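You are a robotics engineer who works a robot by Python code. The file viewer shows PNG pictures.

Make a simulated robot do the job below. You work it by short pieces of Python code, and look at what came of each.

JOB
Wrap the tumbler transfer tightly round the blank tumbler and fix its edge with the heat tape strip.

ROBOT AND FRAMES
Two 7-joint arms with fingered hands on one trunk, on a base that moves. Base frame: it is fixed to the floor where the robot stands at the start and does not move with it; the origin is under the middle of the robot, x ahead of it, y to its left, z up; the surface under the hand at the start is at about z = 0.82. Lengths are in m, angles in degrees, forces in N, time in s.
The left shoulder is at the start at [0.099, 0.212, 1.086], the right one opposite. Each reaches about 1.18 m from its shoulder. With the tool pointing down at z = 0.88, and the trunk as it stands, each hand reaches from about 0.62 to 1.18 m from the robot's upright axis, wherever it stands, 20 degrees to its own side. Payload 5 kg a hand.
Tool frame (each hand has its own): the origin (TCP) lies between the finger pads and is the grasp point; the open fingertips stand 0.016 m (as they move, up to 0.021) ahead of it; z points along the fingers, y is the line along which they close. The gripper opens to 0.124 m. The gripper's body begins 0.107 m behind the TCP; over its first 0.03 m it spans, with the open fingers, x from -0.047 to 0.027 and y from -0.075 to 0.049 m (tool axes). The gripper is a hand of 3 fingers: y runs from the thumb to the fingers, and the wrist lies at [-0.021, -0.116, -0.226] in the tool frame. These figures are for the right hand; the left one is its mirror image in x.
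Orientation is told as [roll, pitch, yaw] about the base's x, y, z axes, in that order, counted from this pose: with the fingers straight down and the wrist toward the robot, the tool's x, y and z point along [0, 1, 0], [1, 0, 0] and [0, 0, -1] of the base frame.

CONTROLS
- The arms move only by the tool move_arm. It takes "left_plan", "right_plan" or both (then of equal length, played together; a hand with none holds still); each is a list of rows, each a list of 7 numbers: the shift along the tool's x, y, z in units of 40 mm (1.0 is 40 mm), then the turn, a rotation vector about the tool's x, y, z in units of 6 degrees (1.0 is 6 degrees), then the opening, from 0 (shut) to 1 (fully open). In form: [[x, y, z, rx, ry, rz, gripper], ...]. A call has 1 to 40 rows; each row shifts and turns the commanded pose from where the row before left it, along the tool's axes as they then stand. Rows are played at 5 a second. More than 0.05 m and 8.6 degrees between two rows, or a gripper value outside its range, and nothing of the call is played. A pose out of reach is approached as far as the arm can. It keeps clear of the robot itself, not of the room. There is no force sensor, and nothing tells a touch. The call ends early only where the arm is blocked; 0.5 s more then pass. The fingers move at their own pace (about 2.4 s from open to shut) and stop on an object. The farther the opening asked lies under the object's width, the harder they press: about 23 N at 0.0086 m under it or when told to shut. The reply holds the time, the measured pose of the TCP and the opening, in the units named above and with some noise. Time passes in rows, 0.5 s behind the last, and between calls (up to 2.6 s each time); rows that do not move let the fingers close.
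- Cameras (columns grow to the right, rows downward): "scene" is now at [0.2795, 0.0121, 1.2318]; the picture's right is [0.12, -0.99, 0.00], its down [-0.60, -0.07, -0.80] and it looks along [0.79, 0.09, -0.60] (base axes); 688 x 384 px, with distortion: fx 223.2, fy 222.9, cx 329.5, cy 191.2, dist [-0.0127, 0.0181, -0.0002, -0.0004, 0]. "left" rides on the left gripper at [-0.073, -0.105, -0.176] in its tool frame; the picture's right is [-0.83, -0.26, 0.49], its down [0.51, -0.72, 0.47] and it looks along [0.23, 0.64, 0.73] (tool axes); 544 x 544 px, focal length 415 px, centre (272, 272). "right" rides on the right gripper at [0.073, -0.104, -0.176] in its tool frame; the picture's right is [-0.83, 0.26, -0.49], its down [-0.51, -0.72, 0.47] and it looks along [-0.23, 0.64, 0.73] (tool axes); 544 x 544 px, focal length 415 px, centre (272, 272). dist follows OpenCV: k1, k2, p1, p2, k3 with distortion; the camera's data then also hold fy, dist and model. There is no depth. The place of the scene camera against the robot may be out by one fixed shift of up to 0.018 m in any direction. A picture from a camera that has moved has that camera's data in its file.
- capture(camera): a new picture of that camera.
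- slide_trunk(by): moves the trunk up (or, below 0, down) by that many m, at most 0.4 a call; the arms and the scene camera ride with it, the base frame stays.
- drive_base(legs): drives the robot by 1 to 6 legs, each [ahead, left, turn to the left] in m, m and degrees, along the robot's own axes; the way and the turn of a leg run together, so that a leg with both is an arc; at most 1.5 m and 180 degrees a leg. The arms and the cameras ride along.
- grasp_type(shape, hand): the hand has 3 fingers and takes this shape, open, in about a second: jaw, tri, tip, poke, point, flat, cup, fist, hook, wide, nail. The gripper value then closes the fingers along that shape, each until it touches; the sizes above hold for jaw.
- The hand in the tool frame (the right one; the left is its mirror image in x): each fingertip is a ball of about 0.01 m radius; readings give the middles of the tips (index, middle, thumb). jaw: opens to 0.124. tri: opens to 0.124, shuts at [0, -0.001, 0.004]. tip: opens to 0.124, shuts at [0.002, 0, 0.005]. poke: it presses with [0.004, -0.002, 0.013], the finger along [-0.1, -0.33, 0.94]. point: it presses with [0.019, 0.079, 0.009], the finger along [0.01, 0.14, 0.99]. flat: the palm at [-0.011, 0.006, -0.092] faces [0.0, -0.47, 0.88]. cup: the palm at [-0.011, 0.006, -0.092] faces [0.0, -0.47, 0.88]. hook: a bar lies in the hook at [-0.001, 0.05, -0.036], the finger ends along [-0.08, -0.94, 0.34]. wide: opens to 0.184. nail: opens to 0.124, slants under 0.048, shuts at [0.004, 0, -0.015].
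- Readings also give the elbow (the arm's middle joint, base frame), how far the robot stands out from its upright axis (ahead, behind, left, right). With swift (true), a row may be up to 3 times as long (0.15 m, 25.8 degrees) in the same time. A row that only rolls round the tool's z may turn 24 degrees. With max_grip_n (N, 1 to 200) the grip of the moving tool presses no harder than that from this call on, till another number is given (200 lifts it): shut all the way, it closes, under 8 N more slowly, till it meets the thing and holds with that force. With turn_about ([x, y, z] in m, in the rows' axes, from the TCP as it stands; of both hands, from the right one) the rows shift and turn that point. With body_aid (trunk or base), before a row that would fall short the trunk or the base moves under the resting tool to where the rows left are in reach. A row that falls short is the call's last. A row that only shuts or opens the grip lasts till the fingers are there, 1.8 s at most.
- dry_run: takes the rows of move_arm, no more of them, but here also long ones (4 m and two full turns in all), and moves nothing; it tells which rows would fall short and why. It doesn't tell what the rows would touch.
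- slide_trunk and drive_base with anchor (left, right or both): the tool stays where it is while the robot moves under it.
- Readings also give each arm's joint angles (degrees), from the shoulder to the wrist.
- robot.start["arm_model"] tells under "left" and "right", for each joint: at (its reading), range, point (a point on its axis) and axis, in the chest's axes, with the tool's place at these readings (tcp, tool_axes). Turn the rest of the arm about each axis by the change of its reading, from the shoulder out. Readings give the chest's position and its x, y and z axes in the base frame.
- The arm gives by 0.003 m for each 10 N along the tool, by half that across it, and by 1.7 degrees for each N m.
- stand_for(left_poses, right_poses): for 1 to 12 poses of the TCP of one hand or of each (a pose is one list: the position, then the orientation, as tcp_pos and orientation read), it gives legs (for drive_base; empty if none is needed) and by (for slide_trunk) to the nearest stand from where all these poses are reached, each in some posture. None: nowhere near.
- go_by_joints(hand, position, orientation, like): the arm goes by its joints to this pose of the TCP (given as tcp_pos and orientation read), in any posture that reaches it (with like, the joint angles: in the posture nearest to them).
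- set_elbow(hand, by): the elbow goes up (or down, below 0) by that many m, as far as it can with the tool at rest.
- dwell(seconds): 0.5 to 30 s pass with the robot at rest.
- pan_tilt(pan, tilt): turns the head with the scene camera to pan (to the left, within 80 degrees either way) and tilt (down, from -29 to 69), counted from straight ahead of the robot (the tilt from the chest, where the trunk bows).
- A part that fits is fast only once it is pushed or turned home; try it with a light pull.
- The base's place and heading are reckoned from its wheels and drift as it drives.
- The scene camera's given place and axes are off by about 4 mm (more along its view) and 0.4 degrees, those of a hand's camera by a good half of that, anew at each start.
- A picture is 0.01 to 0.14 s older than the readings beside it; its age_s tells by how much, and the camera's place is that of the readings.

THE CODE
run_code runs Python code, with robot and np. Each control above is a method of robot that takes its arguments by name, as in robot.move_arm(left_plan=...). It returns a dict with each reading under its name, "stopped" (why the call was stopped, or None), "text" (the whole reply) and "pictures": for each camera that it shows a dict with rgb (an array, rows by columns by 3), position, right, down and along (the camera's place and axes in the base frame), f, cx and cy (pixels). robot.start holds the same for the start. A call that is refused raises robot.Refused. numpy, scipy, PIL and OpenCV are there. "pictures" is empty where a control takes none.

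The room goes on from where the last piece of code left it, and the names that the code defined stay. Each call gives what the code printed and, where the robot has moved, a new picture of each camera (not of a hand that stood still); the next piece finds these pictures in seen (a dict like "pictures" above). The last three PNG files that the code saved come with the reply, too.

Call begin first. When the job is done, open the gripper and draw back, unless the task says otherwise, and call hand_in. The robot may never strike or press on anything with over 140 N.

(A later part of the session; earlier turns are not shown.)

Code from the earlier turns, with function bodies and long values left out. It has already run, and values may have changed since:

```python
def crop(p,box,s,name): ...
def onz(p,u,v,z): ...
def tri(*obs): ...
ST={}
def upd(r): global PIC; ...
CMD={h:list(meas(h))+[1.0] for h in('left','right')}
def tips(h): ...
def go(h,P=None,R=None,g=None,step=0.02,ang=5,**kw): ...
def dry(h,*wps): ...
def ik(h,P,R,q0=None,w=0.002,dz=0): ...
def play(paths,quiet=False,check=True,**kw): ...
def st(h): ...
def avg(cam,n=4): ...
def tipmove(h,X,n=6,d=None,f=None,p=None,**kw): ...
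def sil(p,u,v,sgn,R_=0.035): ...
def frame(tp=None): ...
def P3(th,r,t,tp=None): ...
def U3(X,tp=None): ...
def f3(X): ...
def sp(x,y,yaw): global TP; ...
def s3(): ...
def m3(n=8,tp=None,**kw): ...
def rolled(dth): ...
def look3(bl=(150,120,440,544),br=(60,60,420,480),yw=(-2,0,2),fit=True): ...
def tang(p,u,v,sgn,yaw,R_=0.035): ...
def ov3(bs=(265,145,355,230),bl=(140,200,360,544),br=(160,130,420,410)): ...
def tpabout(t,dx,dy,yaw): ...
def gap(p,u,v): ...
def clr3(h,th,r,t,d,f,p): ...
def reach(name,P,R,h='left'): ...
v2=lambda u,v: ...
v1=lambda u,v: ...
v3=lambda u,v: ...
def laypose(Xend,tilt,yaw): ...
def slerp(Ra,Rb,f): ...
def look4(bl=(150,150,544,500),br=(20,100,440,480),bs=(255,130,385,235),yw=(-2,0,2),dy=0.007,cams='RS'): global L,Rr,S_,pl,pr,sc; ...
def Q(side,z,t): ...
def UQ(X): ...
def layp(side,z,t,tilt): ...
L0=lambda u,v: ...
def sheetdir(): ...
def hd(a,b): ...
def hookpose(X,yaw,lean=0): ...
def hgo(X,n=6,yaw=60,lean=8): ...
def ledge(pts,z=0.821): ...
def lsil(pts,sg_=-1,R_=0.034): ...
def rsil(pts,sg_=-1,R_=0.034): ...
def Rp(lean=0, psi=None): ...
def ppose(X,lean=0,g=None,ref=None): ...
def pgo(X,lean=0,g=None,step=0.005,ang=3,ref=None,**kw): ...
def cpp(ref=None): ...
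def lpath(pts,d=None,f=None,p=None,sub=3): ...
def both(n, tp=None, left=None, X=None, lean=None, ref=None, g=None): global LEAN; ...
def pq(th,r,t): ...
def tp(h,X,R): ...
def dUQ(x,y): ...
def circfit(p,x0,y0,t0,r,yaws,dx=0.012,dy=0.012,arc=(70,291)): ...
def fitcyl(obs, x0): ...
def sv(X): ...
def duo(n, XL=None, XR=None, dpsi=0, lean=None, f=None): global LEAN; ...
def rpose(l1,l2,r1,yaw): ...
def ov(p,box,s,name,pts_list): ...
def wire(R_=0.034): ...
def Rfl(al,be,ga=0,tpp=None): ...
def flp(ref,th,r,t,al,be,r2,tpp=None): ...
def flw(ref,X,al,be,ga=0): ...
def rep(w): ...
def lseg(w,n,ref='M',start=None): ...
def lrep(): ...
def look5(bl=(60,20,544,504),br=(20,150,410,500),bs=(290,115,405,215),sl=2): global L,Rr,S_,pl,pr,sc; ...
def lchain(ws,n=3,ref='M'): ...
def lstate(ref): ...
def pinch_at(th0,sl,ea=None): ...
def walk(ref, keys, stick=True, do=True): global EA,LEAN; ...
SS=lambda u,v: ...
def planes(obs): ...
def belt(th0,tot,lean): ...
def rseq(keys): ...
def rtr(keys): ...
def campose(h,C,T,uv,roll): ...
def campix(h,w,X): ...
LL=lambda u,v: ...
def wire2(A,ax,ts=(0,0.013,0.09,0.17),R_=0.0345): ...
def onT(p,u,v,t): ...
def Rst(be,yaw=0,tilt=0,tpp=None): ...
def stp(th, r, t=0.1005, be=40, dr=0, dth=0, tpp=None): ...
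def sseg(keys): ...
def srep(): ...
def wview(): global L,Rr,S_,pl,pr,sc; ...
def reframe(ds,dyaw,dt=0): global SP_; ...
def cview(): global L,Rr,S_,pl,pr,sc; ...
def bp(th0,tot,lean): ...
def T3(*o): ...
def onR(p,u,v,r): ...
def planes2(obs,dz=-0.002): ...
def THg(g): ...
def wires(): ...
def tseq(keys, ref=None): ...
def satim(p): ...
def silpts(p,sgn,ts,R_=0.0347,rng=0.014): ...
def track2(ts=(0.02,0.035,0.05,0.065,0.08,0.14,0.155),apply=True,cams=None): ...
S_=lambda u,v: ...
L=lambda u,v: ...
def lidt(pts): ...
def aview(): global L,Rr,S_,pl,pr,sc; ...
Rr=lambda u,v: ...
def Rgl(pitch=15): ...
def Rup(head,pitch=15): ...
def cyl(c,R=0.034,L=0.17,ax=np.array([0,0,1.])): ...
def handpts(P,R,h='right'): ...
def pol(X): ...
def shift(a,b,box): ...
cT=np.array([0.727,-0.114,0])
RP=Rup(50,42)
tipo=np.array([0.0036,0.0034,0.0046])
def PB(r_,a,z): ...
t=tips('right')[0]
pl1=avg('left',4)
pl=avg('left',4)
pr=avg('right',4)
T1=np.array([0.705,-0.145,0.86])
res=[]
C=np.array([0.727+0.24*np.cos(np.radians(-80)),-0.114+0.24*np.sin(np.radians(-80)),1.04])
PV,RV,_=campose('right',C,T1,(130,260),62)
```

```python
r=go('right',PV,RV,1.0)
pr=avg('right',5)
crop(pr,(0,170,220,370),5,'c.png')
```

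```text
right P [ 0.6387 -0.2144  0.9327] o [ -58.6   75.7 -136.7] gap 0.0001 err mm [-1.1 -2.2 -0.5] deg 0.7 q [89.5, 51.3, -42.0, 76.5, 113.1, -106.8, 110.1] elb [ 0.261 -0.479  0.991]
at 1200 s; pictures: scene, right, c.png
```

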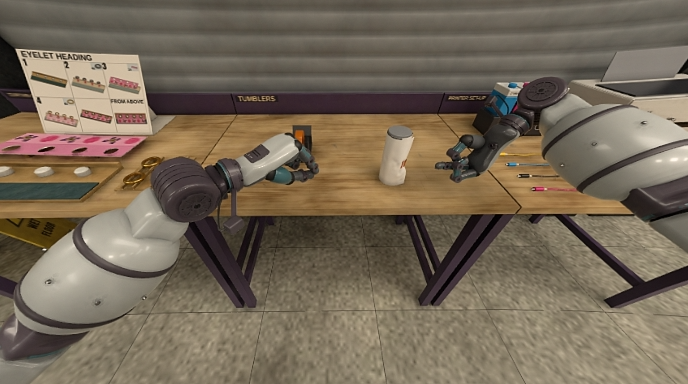

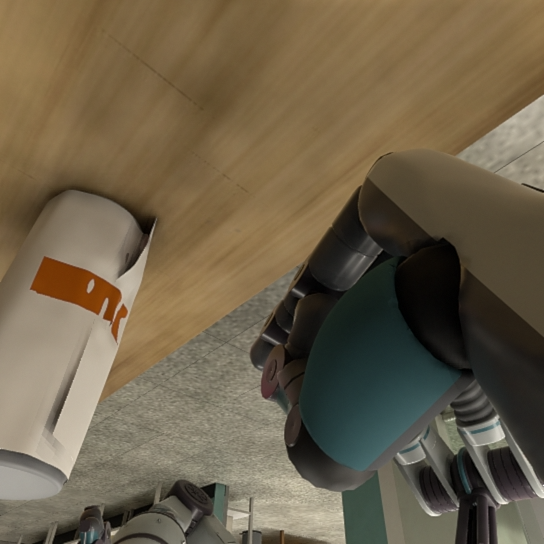

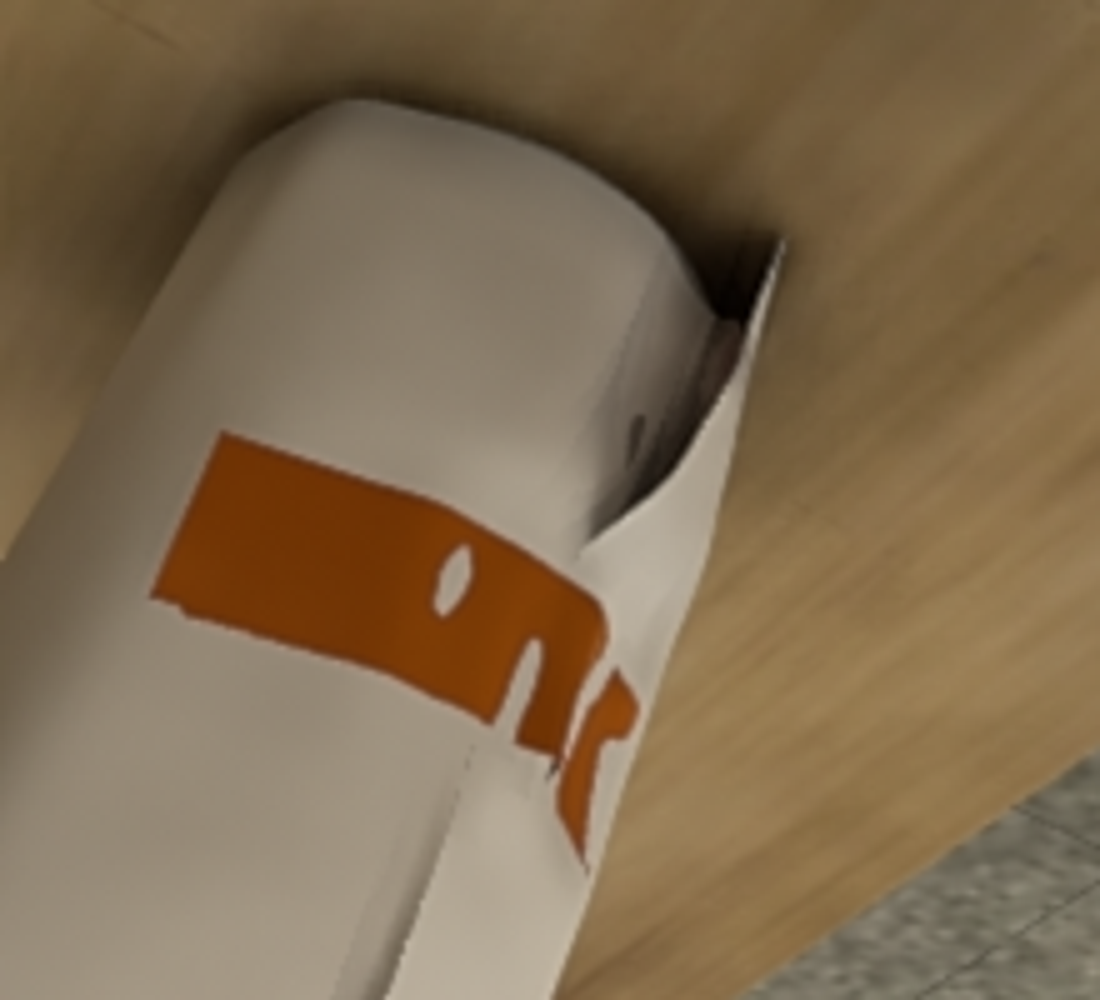

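```python
def RupL(head,pitch):
    h=np.array([np.cos(np.radians(head)),np.sin(np.radians(head)),0]);p=np.radians(pitch);z=h*np.cos(p)-np.sin(p)*np.array([0,0,1.]);y=np.array([-h[1],h[0],0]);return np.stack([np.cross(y,z),y,z],1)
for head in (-35,-40):
  for pitch in (20,28):
    R=RupL(head,pitch); P=cT+[0,0,0.872]-R[:,2]*0.004
    for d in (0,0.12):
        q,e,a,pts=ik('left',P-R[:,2]*d,R); print(head,pitch,d,q,e,a,pts[-4:].round(2).tolist())
print(ST['left_joint angles'])
```

```text
-35 20 0 [ 49. -21. -29.  98. -50. -57. 111.] 0.0 0.0 [[0.14, 0.12, 0.73], [0.25, 0.04, 0.77], [0.48, -0.08, 0.93], [0.53, -0.08, 0.92]]
-35 20 0.12 [ 38. -21. -30. 118. -47. -61.  98.] 0.0 0.0 [[0.06, 0.12, 0.71], [0.17, 0.06, 0.77], [0.39, -0.02, 0.97], [0.44, -0.01, 0.96]]
-35 28 0 [ 53. -20. -31.  98. -45. -67. 105.] 0.0 0.0 [[0.17, 0.12, 0.74], [0.28, 0.04, 0.79], [0.49, -0.09, 0.96], [0.54, -0.08, 0.94]]
-35 28 0.12 [ 45. -21. -31. 117. -45. -74.  93.] 0.0 0.0 [[0.11, 0.12, 0.72], [0.21, 0.06, 0.8], [0.4, -0.03, 1.02], [0.45, -0.02, 1.0]]
-40 20 0 [ 48. -21. -27. 100. -43. -53. 103.] 0.0 0.0 [[0.13, 0.12, 0.72], [0.25, 0.05, 0.77], [0.48, -0.06, 0.93], [0.53, -0.06, 0.92]]
-40 20 0.12 [ 38. -21. -26. 119. -38. -58.  90.] 0.0 0.0 [[0.06, 0.12, 0.71], [0.18, 0.07, 0.77], [0.4, 0.01, 0.97], [0.45, 0.01, 0.96]]
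-40 28 0 [ 52. -21. -28. 100. -40. -63.  98.] 0.0 0.0 [[0.16, 0.12, 0.73], [0.27, 0.05, 0.79], [0.49, -0.07, 0.96], [0.54, -0.07, 0.94]]
-40 28 0.12 [ 44. -21. -28. 119. -38. -71.  86.] 0.0 0.0 [[0.1, 0.12, 0.72], [0.21, 0.07, 0.8], [0.41, 0.0, 1.02], [0.46, 0.0, 1.0]]
[57.1, 41.6, -25.4, 130.5, 49.0, -39.2, 6.7]
at 1200 s; pictures: none, as the robot has not moved
```

```python
RL=RupL(-38,22); PL=cT+[0,0,0.872]-RL[:,2]*0.004
pre=PL-RL[:,2]*0.13
dry('left',(pre+[0,0.02,0.03],RL,0.0),(pre,RL,0.0),(PL,RL,0.0))
```

```text
every row is in reach
left fingertips at the last pose, as now bent (base frame): [[0.684, -0.015, 0.874], [0.634, 0.044, 0.887], [0.67, -0.019, 0.87]]
at 1200 s; pictures: scene
```

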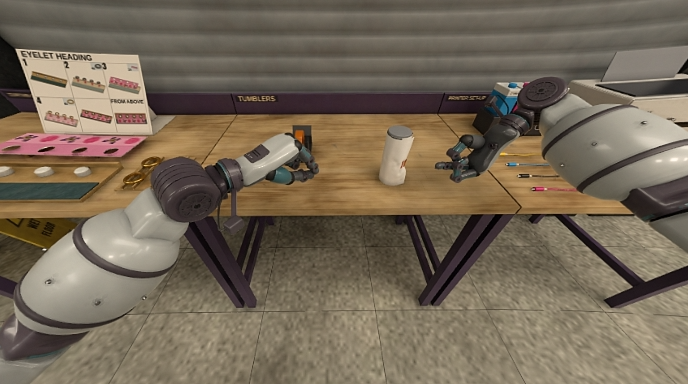

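```python
r=go('right',PV+np.array([0,-0.03,0.01]),RV,1.0)
r=upd(robot.grasp_type(shape='jaw',hand='left')); CMD['left'][2]=1.0
r=go('left',pre+[0,0.02,0.03],RL,1.0)
r=go('left',pre,RL,1.0)
print(tips('left'))
```

```text
right P [ 0.6393 -0.2438  0.9425] o [ -58.4   75.6 -136.4] gap 0.0001 err mm [-0.6 -1.7 -0.7] deg 0.6 q [92.3, 53.6, -45.5, 73.9, 115.3, -107.5, 107.2] elb [ 0.251 -0.491  1.01 ]
left P [ 0.6302 -0.0195  0.9497] o [-68.1  -1.   52.3] gap 0.124 err mm [ 1.1 -2.  -2.5] deg 1.0 q [55.6, 0.6, -41.3, 122.7, -32.7, -82.4, 111.0] elb [0.196 0.285 0.711]
left P [ 0.6303 -0.0386  0.9211] o [-67.9  -1.   52.1] gap 0.124 err mm [ 1.2 -1.1 -1.1] deg 1.0 q [58.5, 4.7, -47.8, 119.7, -32.7, -83.5, 119.7] elb [0.215 0.317 0.72 ]
[[ 0.6785  0.0135  0.9291]
 [ 0.6733  0.019   0.9048]
 [ 0.5871 -0.0974  0.919 ]]
at 1207 s; pictures: scene, right, left
```

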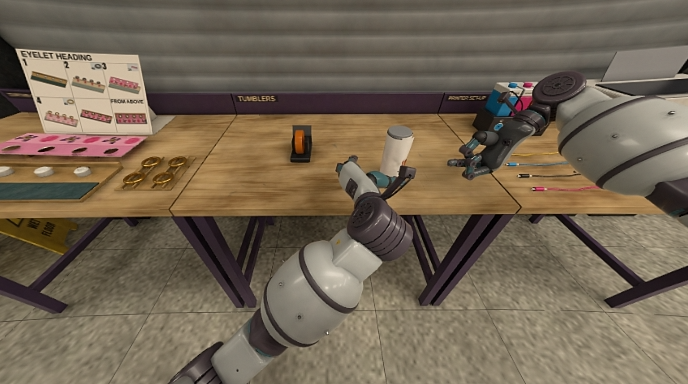

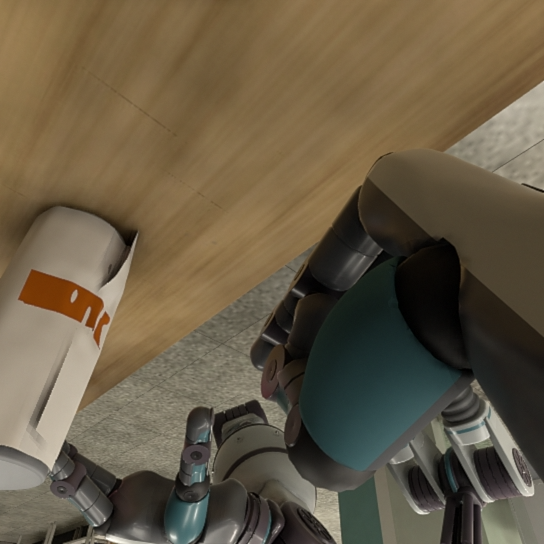

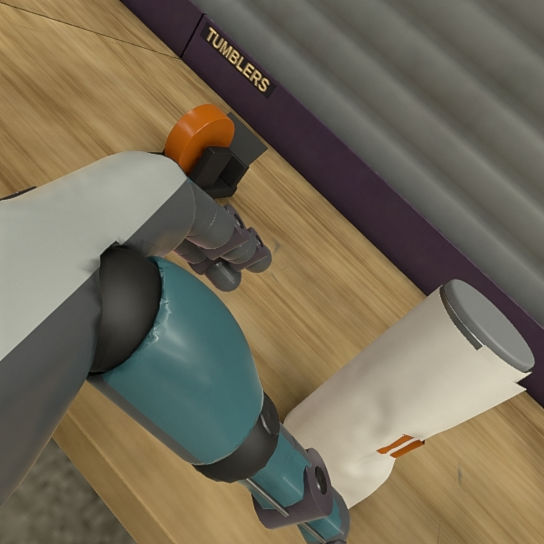

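```python
r=go('left',PL-RL[:,2]*0.05,RL,1.0,step=0.015)
r=go('left',PL,RL,1.0,step=0.008)
print(tips('left'))
pr=avg('right',4)
crop(pr,(0,170,240,400),4.5,'c.png')
```

```text
left P [ 0.6895 -0.0846  0.892 ] o [-67.8  -1.1  52.1] gap 0.124 err mm [ 2.  -1.4 -0.2] deg 1.1 q [62.3, 1.0, -48.4, 107.1, -33.3, -77.7, 124.1] elb [0.242 0.286 0.737]
left P [ 0.726  -0.1112  0.8718] o [-67.9  -1.1  52.2] gap 0.124 err mm [ 1.9  0.6 -1.7] deg 1.1 q [64.4, -1.7, -48.3, 98.8, -34.2, -73.5, 126.9] elb [0.258 0.265 0.748]
[[ 0.774  -0.059   0.8799]
 [ 0.7689 -0.0535  0.8556]
 [ 0.6829 -0.1701  0.8696]]
at 1211 s; pictures: scene, left, c.png
```

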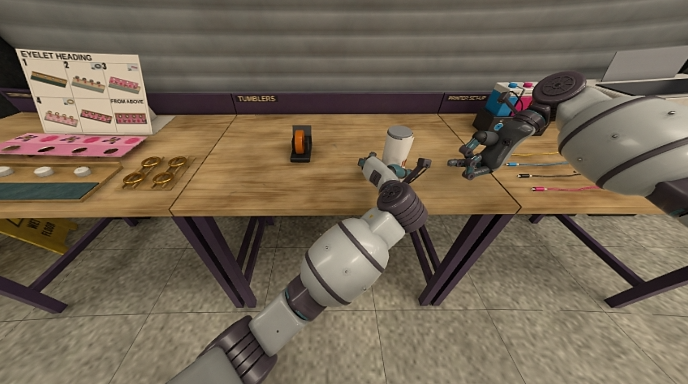

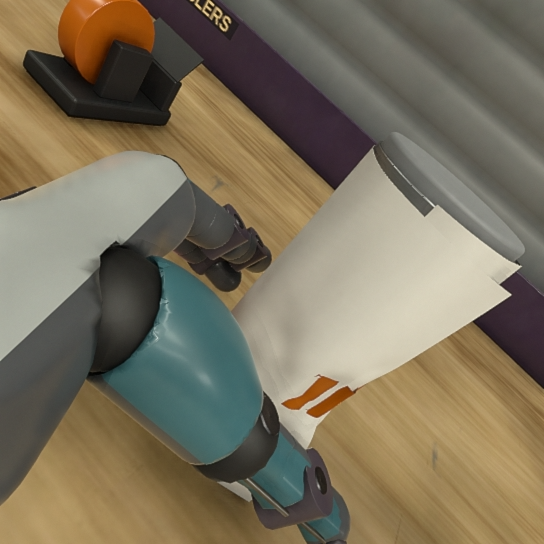

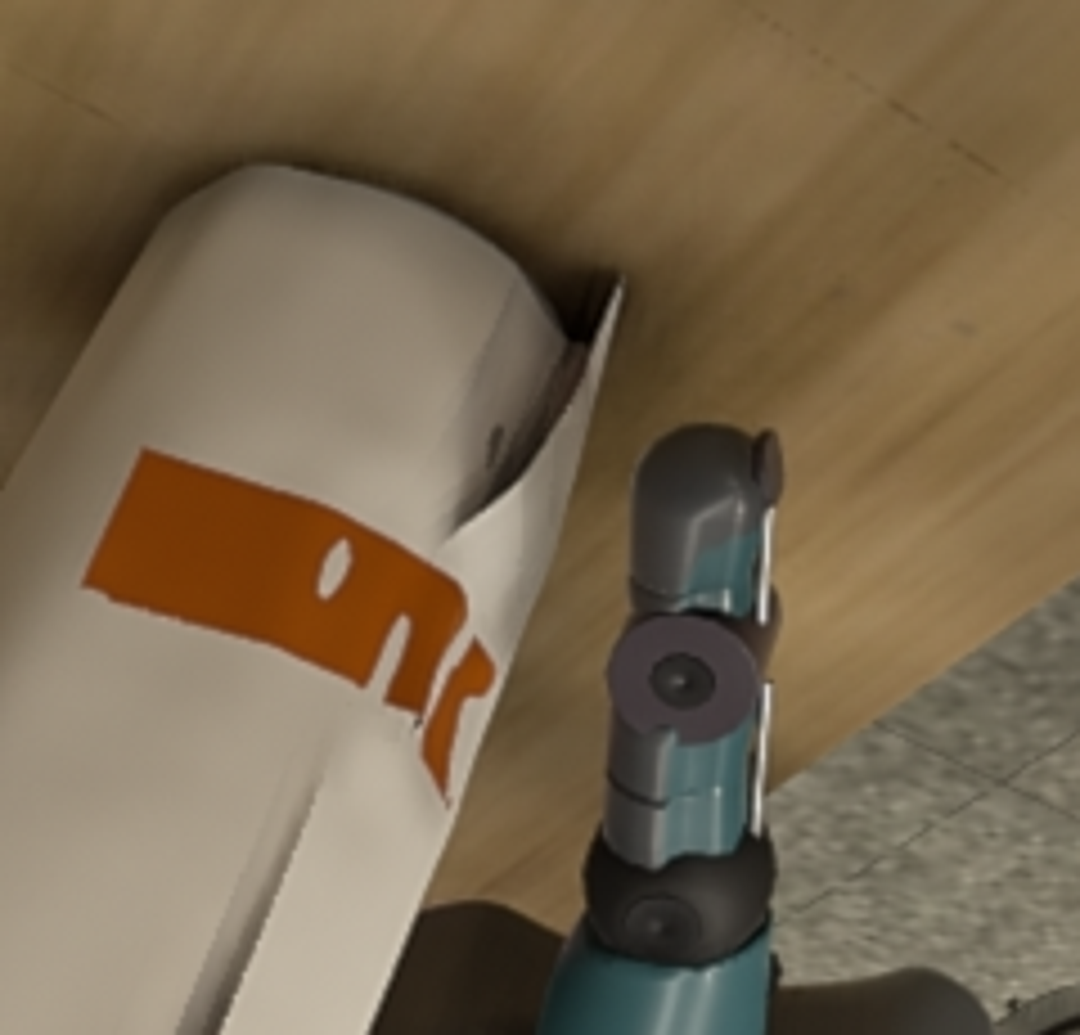

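```python
hL=np.array([0.788,-0.616,0]); yL=RL[:,1]
PL2=PL-hL*0.005-yL*0.003+[0,0,0.002]
r=go('left',PL2,RL,0.85,step=0.003)
r=play({'left':[(PL2,RL,0.72)]*2},max_grip_n=3,quiet=True)
r=play({'left':[(PL2,RL,0.64)]*2},max_grip_n=3,quiet=True)
print(tips('left'))
pa=avg('right',4)
r=play({'left':[(PL2,RL,0.45)]*4},max_grip_n=3)
print(tips('left'))
pr=avg('right',4)
crop(pa,(0,170,240,400),4.5,'b.png');crop(pr,(0,170,240,400),4.5,'c.png')
```

```text
left P [ 0.7193 -0.1115  0.8729] o [-67.9  -1.1  52.2] gap 0.1081 err mm [ 1.  -0.5 -2.6] deg 1.1 q [63.9, -1.7, -48.4, 99.6, -34.4, -74.0, 126.6] elb [0.252 0.262 0.744]
[[ 0.7552 -0.0775  0.8792]
 [ 0.7491 -0.0728  0.8583]
 [ 0.6906 -0.1544  0.87  ]]
left P [ 0.7194 -0.1115  0.8728] o [-67.8  -1.1  52.1] gap 0.0682 err mm [ 1.1 -0.5 -2.7] deg 1.1 q [63.9, -1.7, -48.4, 99.6, -34.4, -74.0, 126.5] elb [0.252 0.262 0.744]
[[ 0.7511 -0.0838  0.8796]
 [ 0.7438 -0.0791  0.8575]
 [ 0.6928 -0.1514  0.8702]]
at 1216 s; pictures: scene, left, b.png, c.png
```

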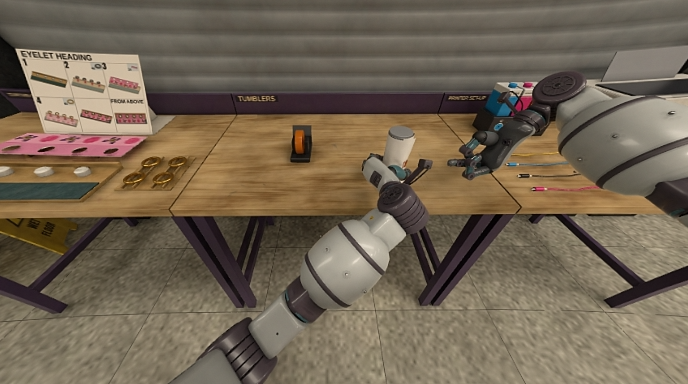

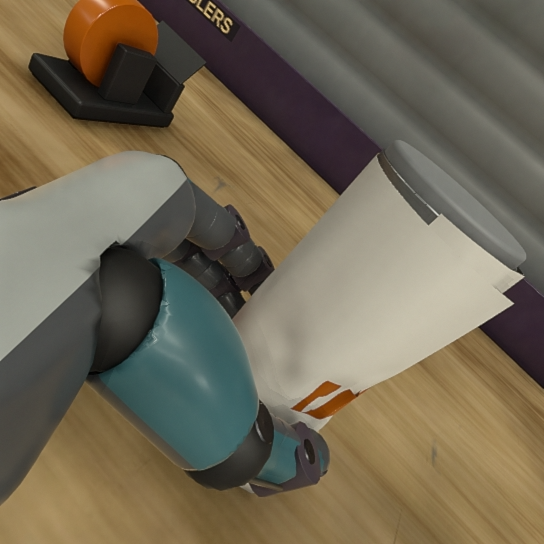

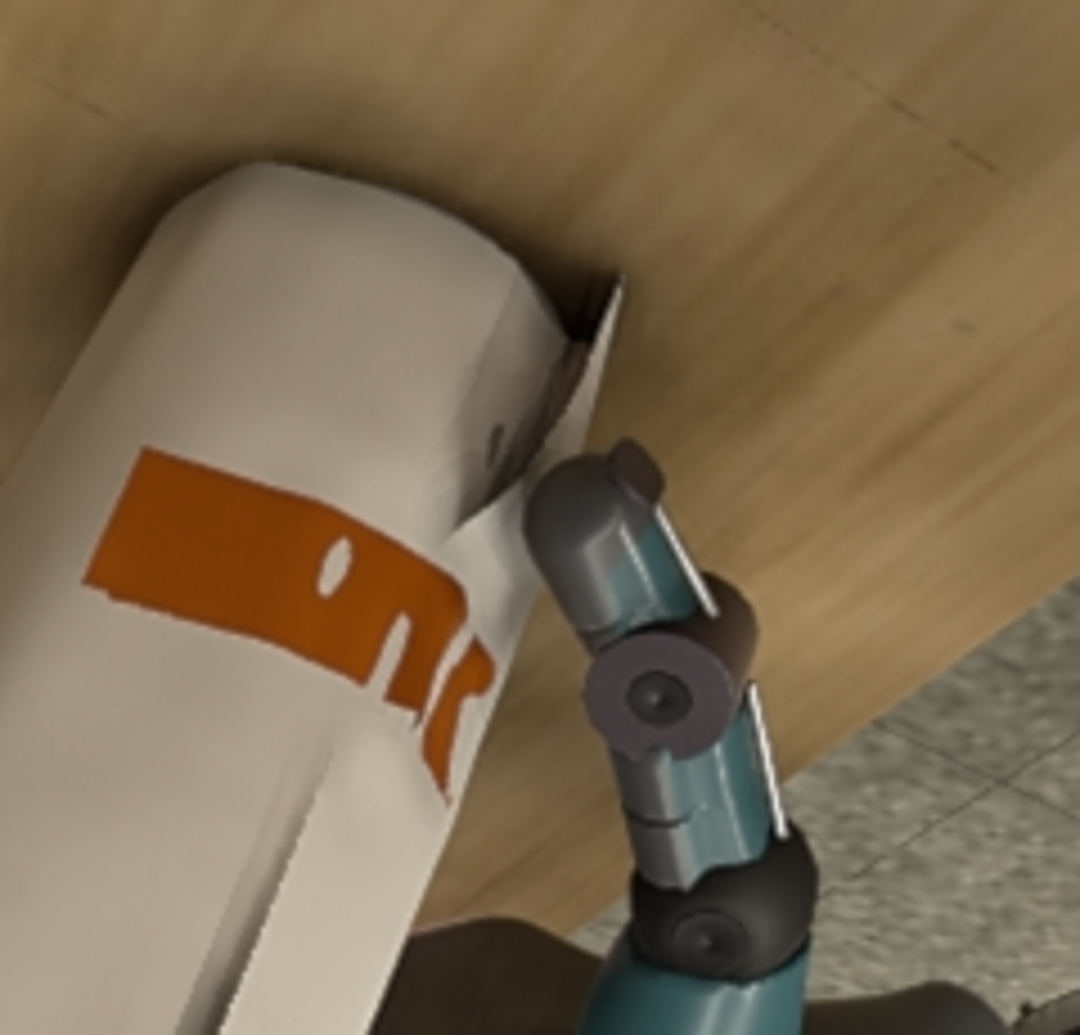

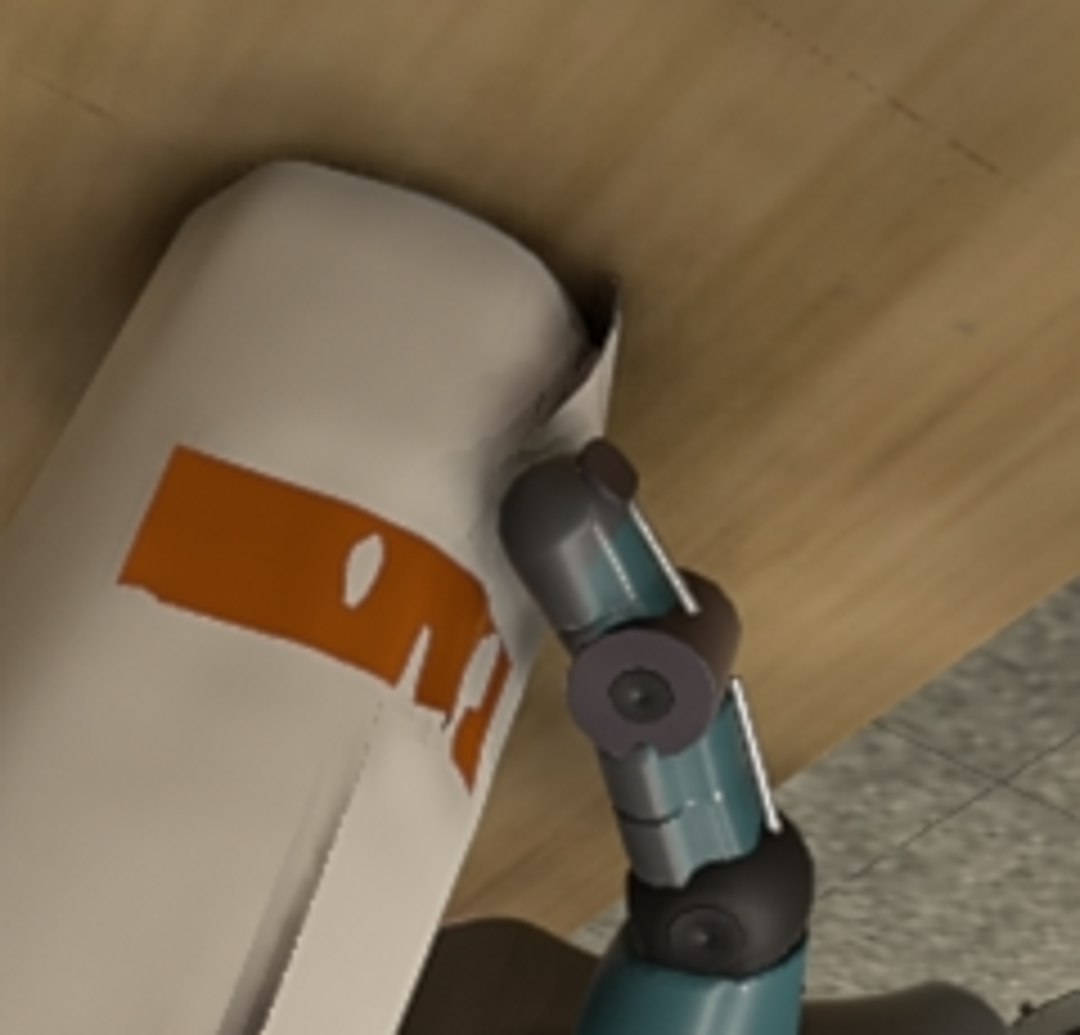

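```python
r=play({'left':[(PL2,RL,0.3)]*4},max_grip_n=12)
r=go('left',PL2+[0,0,0.003],RL,0.3,step=0.001)
pa=avg('right',4)
crop(pa,(0,170,240,400),4.5,'b.png')
```

```text
left P [ 0.7195 -0.1115  0.8725] o [-67.8  -1.1  52.1] gap 0.0649 err mm [ 1.2 -0.5 -3. ] deg 1.1 q [63.9, -1.7, -48.4, 99.6, -34.4, -74.0, 126.5] elb [0.252 0.262 0.744]
left P [ 0.7217 -0.1109  0.8761] o [-67.8  -1.1  52.1] gap 0.0647 err mm [ 3.4  0.1 -2.4] deg 1.1 q [64.1, -1.9, -48.3, 99.7, -34.3, -74.1, 126.2] elb [0.253 0.259 0.744]
at 1218 s; pictures: scene, left, b.png
```

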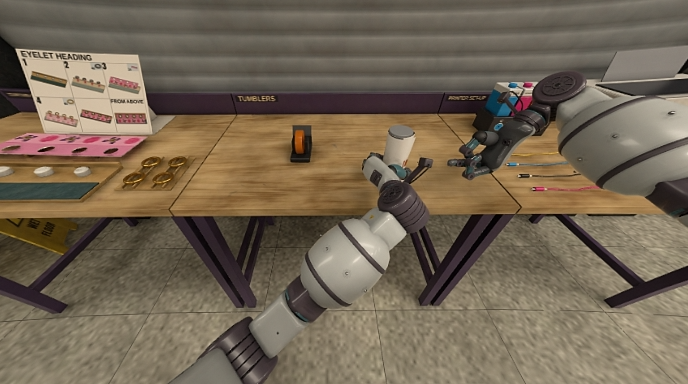

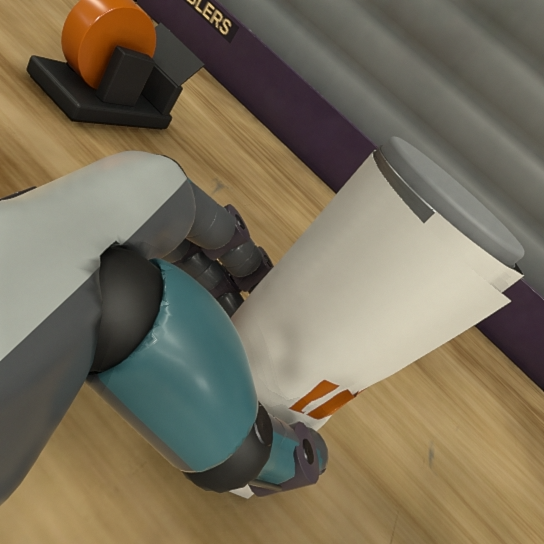

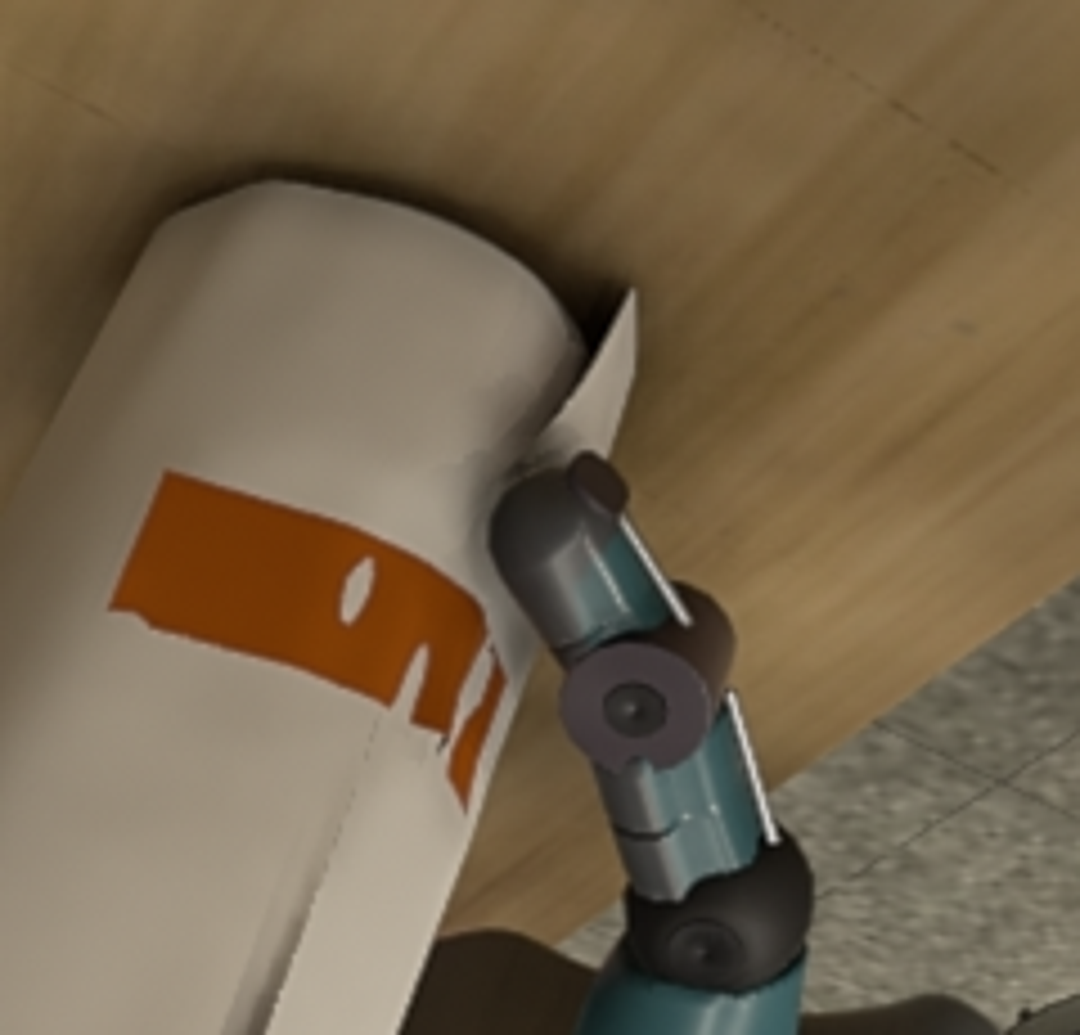

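```python
Pz=PL2+[0,0,0.002]
r=go('left',Pz,RL,0.3,step=0.001)
r=play({'left':[(Pz,RL,0.50)]*4},max_grip_n=1,quiet=True)
for g in (0.55,0.58,0.62,0.68,0.8):
    r=play({'left':[(Pz,RL,g)]*2},quiet=True)
r=play({'left':[(Pz,RL,1.0)]*3},max_grip_n=14)
pa=avg('right',4); pb=avg('left',4)
crop(pa,(0,170,240,400),4.5,'b.png')
```

```text
left P [ 0.7217 -0.1109  0.8761] o [-67.8  -1.1  52.1] gap 0.0647 err mm [ 3.4  0.1 -1.4] deg 1.1 q [64.1, -1.9, -48.3, 99.7, -34.3, -74.1, 126.3] elb [0.253 0.259 0.744]
left P [ 0.7207 -0.1118  0.8764] o [-67.8  -1.1  52.1] gap 0.1174 err mm [ 2.4 -0.8 -1.1] deg 1.1 q [64.1, -1.9, -48.2, 99.7, -34.3, -74.2, 126.2] elb [0.253 0.259 0.744]
at 1227 s; pictures: scene, left, b.png
```

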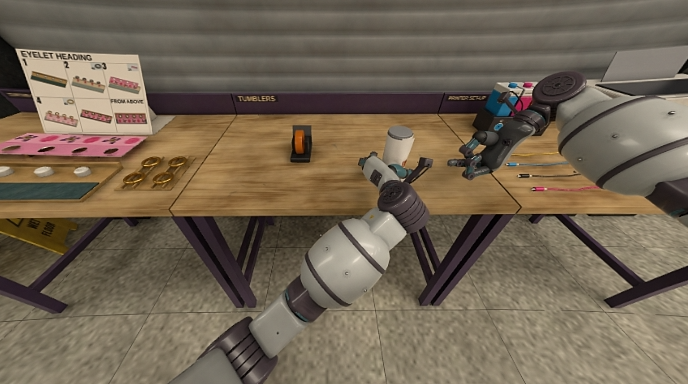

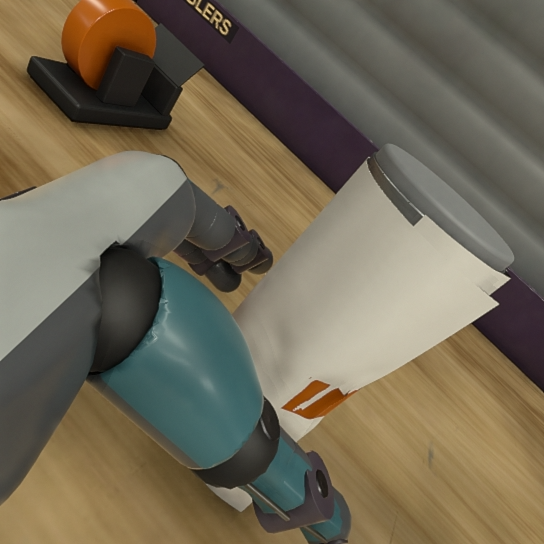

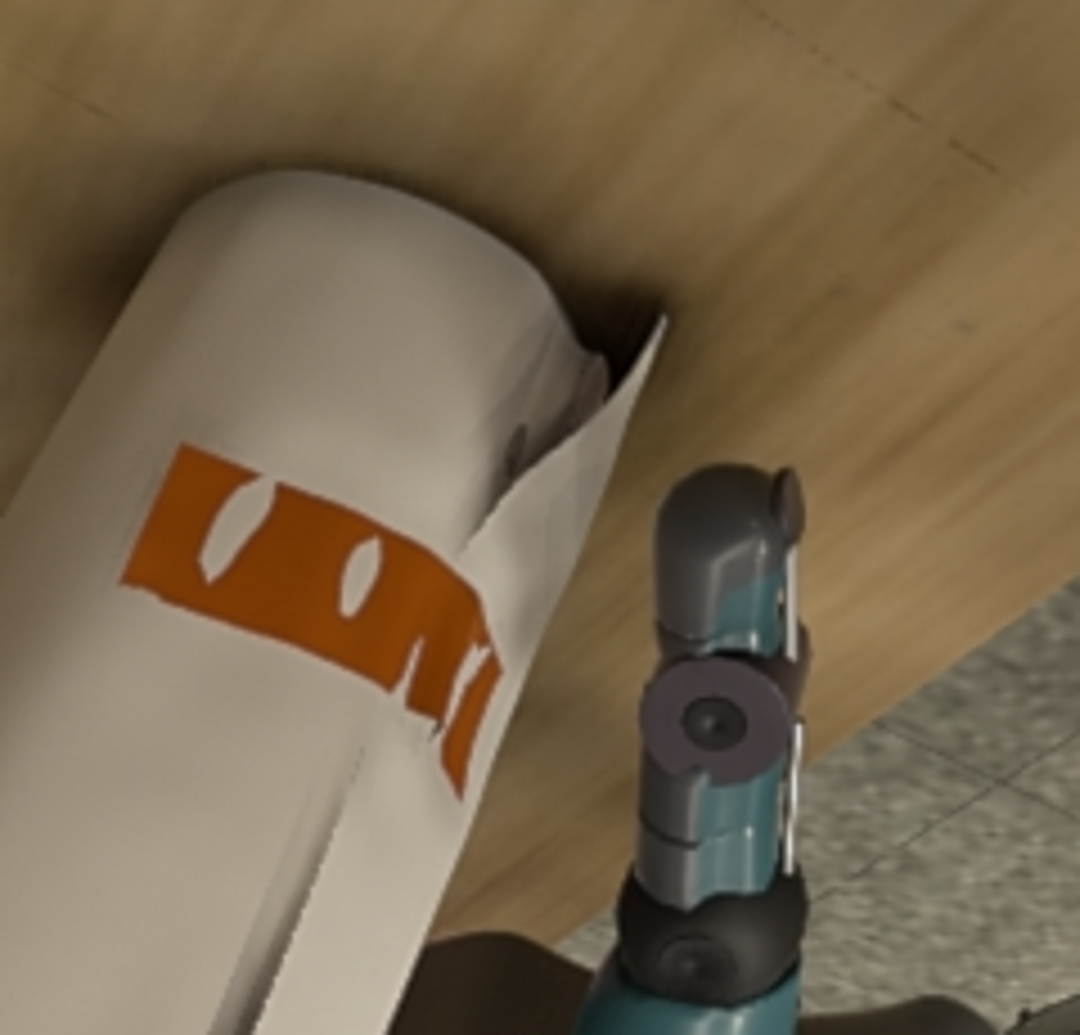

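```python
r=go('left',Pz-RL[:,2]*0.13,RL,1.0,step=0.012)
r=go('left',Pz-RL[:,2]*0.13+[-0.04,0.0,0.0]-yL*0.0,RL,1.0,step=0.012)
pa=avg('right',4); pb=avg('left',4)
crop(pa,(0,170,240,400),4.5,'b.png'); crop(pb,(244,220,544,544),3.3,'c.png')
```

```text
left P [ 0.6243 -0.0377  0.9254] o [-67.9  -1.1  52.2] gap 0.1174 err mm [ 1.  -0.9 -0.8] deg 1.1 q [61.3, 7.0, -50.5, 120.6, -31.1, -86.4, 122.5] elb [0.235 0.333 0.73 ]
left P [ 0.5852 -0.0374  0.9247] o [-67.9  -1.1  52.2] gap 0.1174 err mm [ 1.9 -0.6 -1.5] deg 1.1 q [59.1, 7.3, -52.9, 125.0, -33.8, -89.5, 122.2] elb [0.218 0.337 0.722]
at 1235 s; pictures: scene, left, b.png, c.png
```

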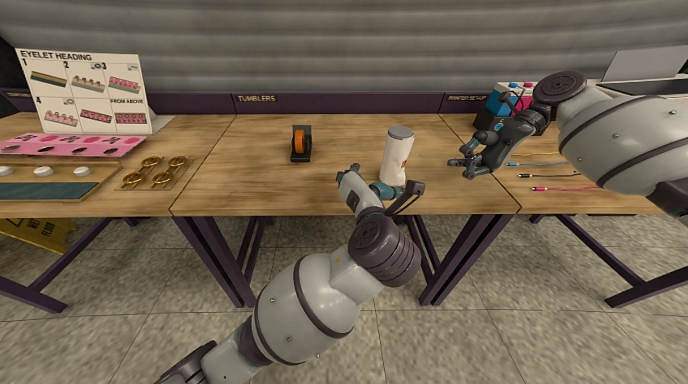

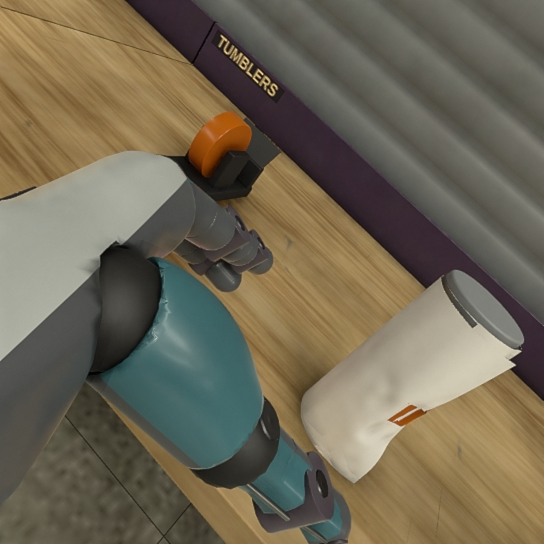

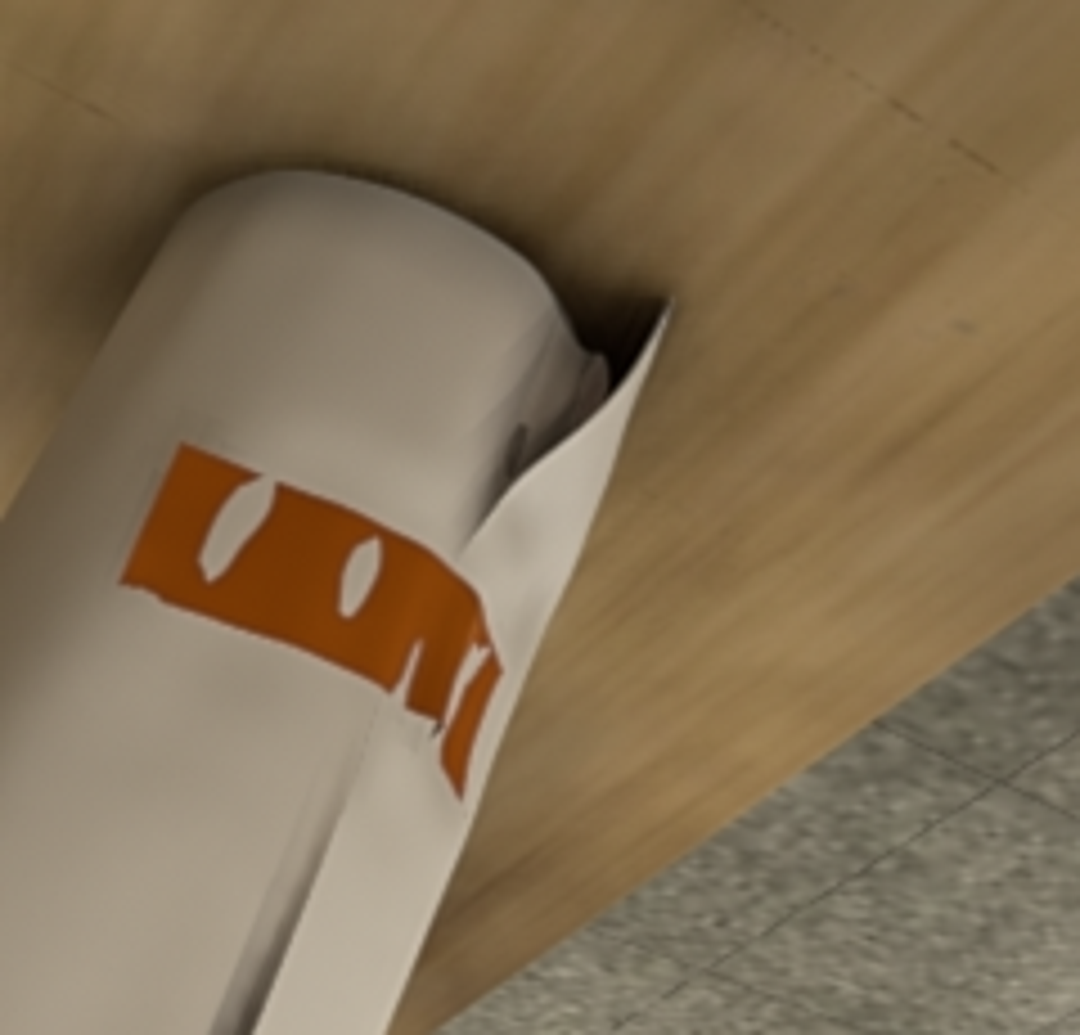

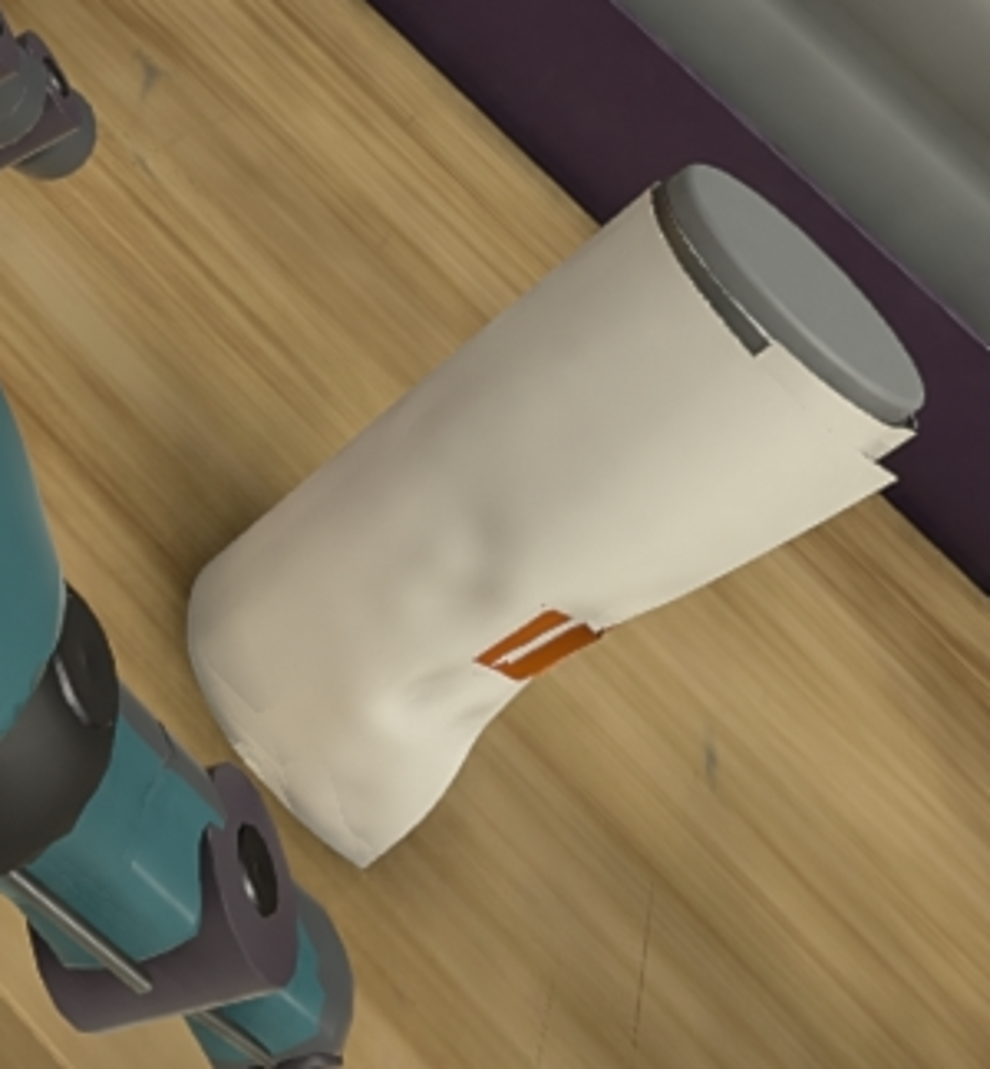

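```python
X=tri((pa,673/4.5,170+297/4.5),(pb,244+366/3.3,220+867/3.3));print(X)
cc=np.array([0.7235,-0.1135,0.905])
ov(pa,(0,170,240,520),3,'b.png',cyl(cc,R=0.0335)); ov(pb,(244,220,544,544),3.3,'c.png',cyl(cc,R=0.0335))
print(np.linalg.norm((X[0]-cc)[:2]))
print('ridge',onz(pa,598/4.5,170+352/4.5,0.824))
```

```text
(array([ 0.6901, -0.1549,  0.8224]), [0.0002, 0.0002])
0.05317505849002429
ridge [ 0.6934 -0.1359  0.824 ]
at 1235 s; pictures: b.png, c.png
```

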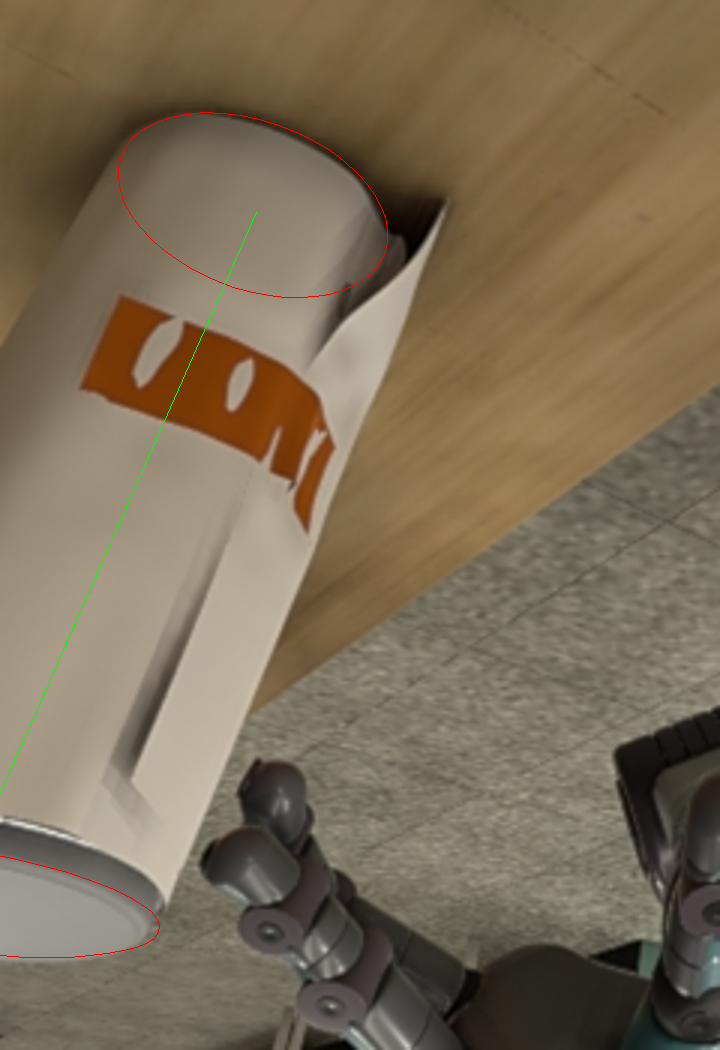

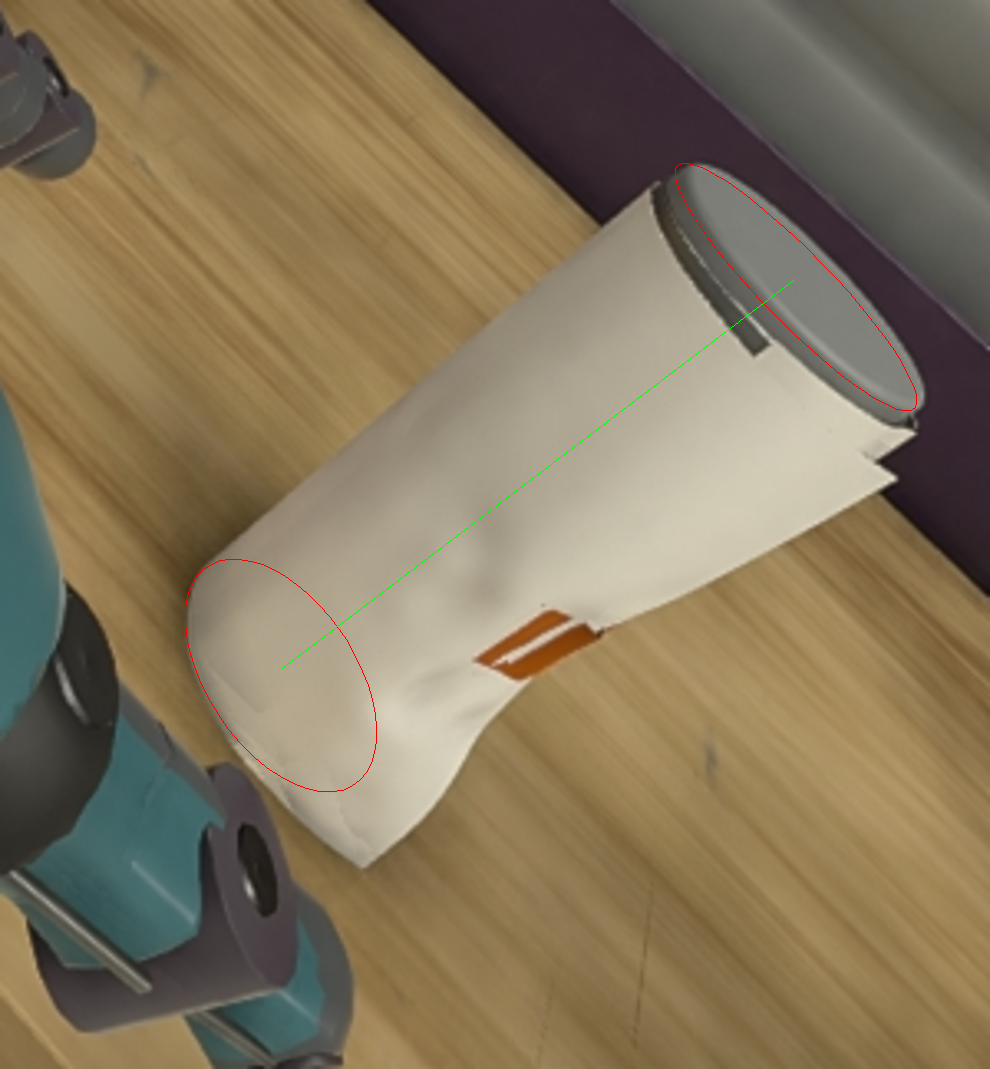

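```python
cT=np.array([0.7240,-0.1138,0])
RP2=Rup(70,38)
Plid=cT+[0,0,1.0005]-RP2@tipo
print(ik('right',Plid,RP2)[:3])
dry('right',(np.array([0.65,-0.24,1.03]),RP2,1.0),(Plid+[0,0,0.03],RP2,1.0),(Plid,RP2,1.0))
RL2=RupL(-60,15); PL3=cT+[0,0,0.932]-RL2[:,2]*0.009
dry('left',(PL3-RL2[:,2]*0.13,RL2,1.0),(PL3,RL2,1.0))
```

```text
(array([ 82.,  57., -39., 112.,  57., -52.,  83.]), np.float64(0.0), np.float64(0.0))
every row is in reach
right fingertips at the last pose, as now bent (base frame): [[0.67, -0.015, 1.001], [0.629, -0.057, 1.025], [0.64, -0.042, 1.037]]
every row is in reach
left fingertips at the last pose, as now bent (base frame): [[0.741, 0.001, 0.941], [0.742, 0.007, 0.917], [0.6, -0.023, 0.931]]
at 1237 s; pictures: scene
```

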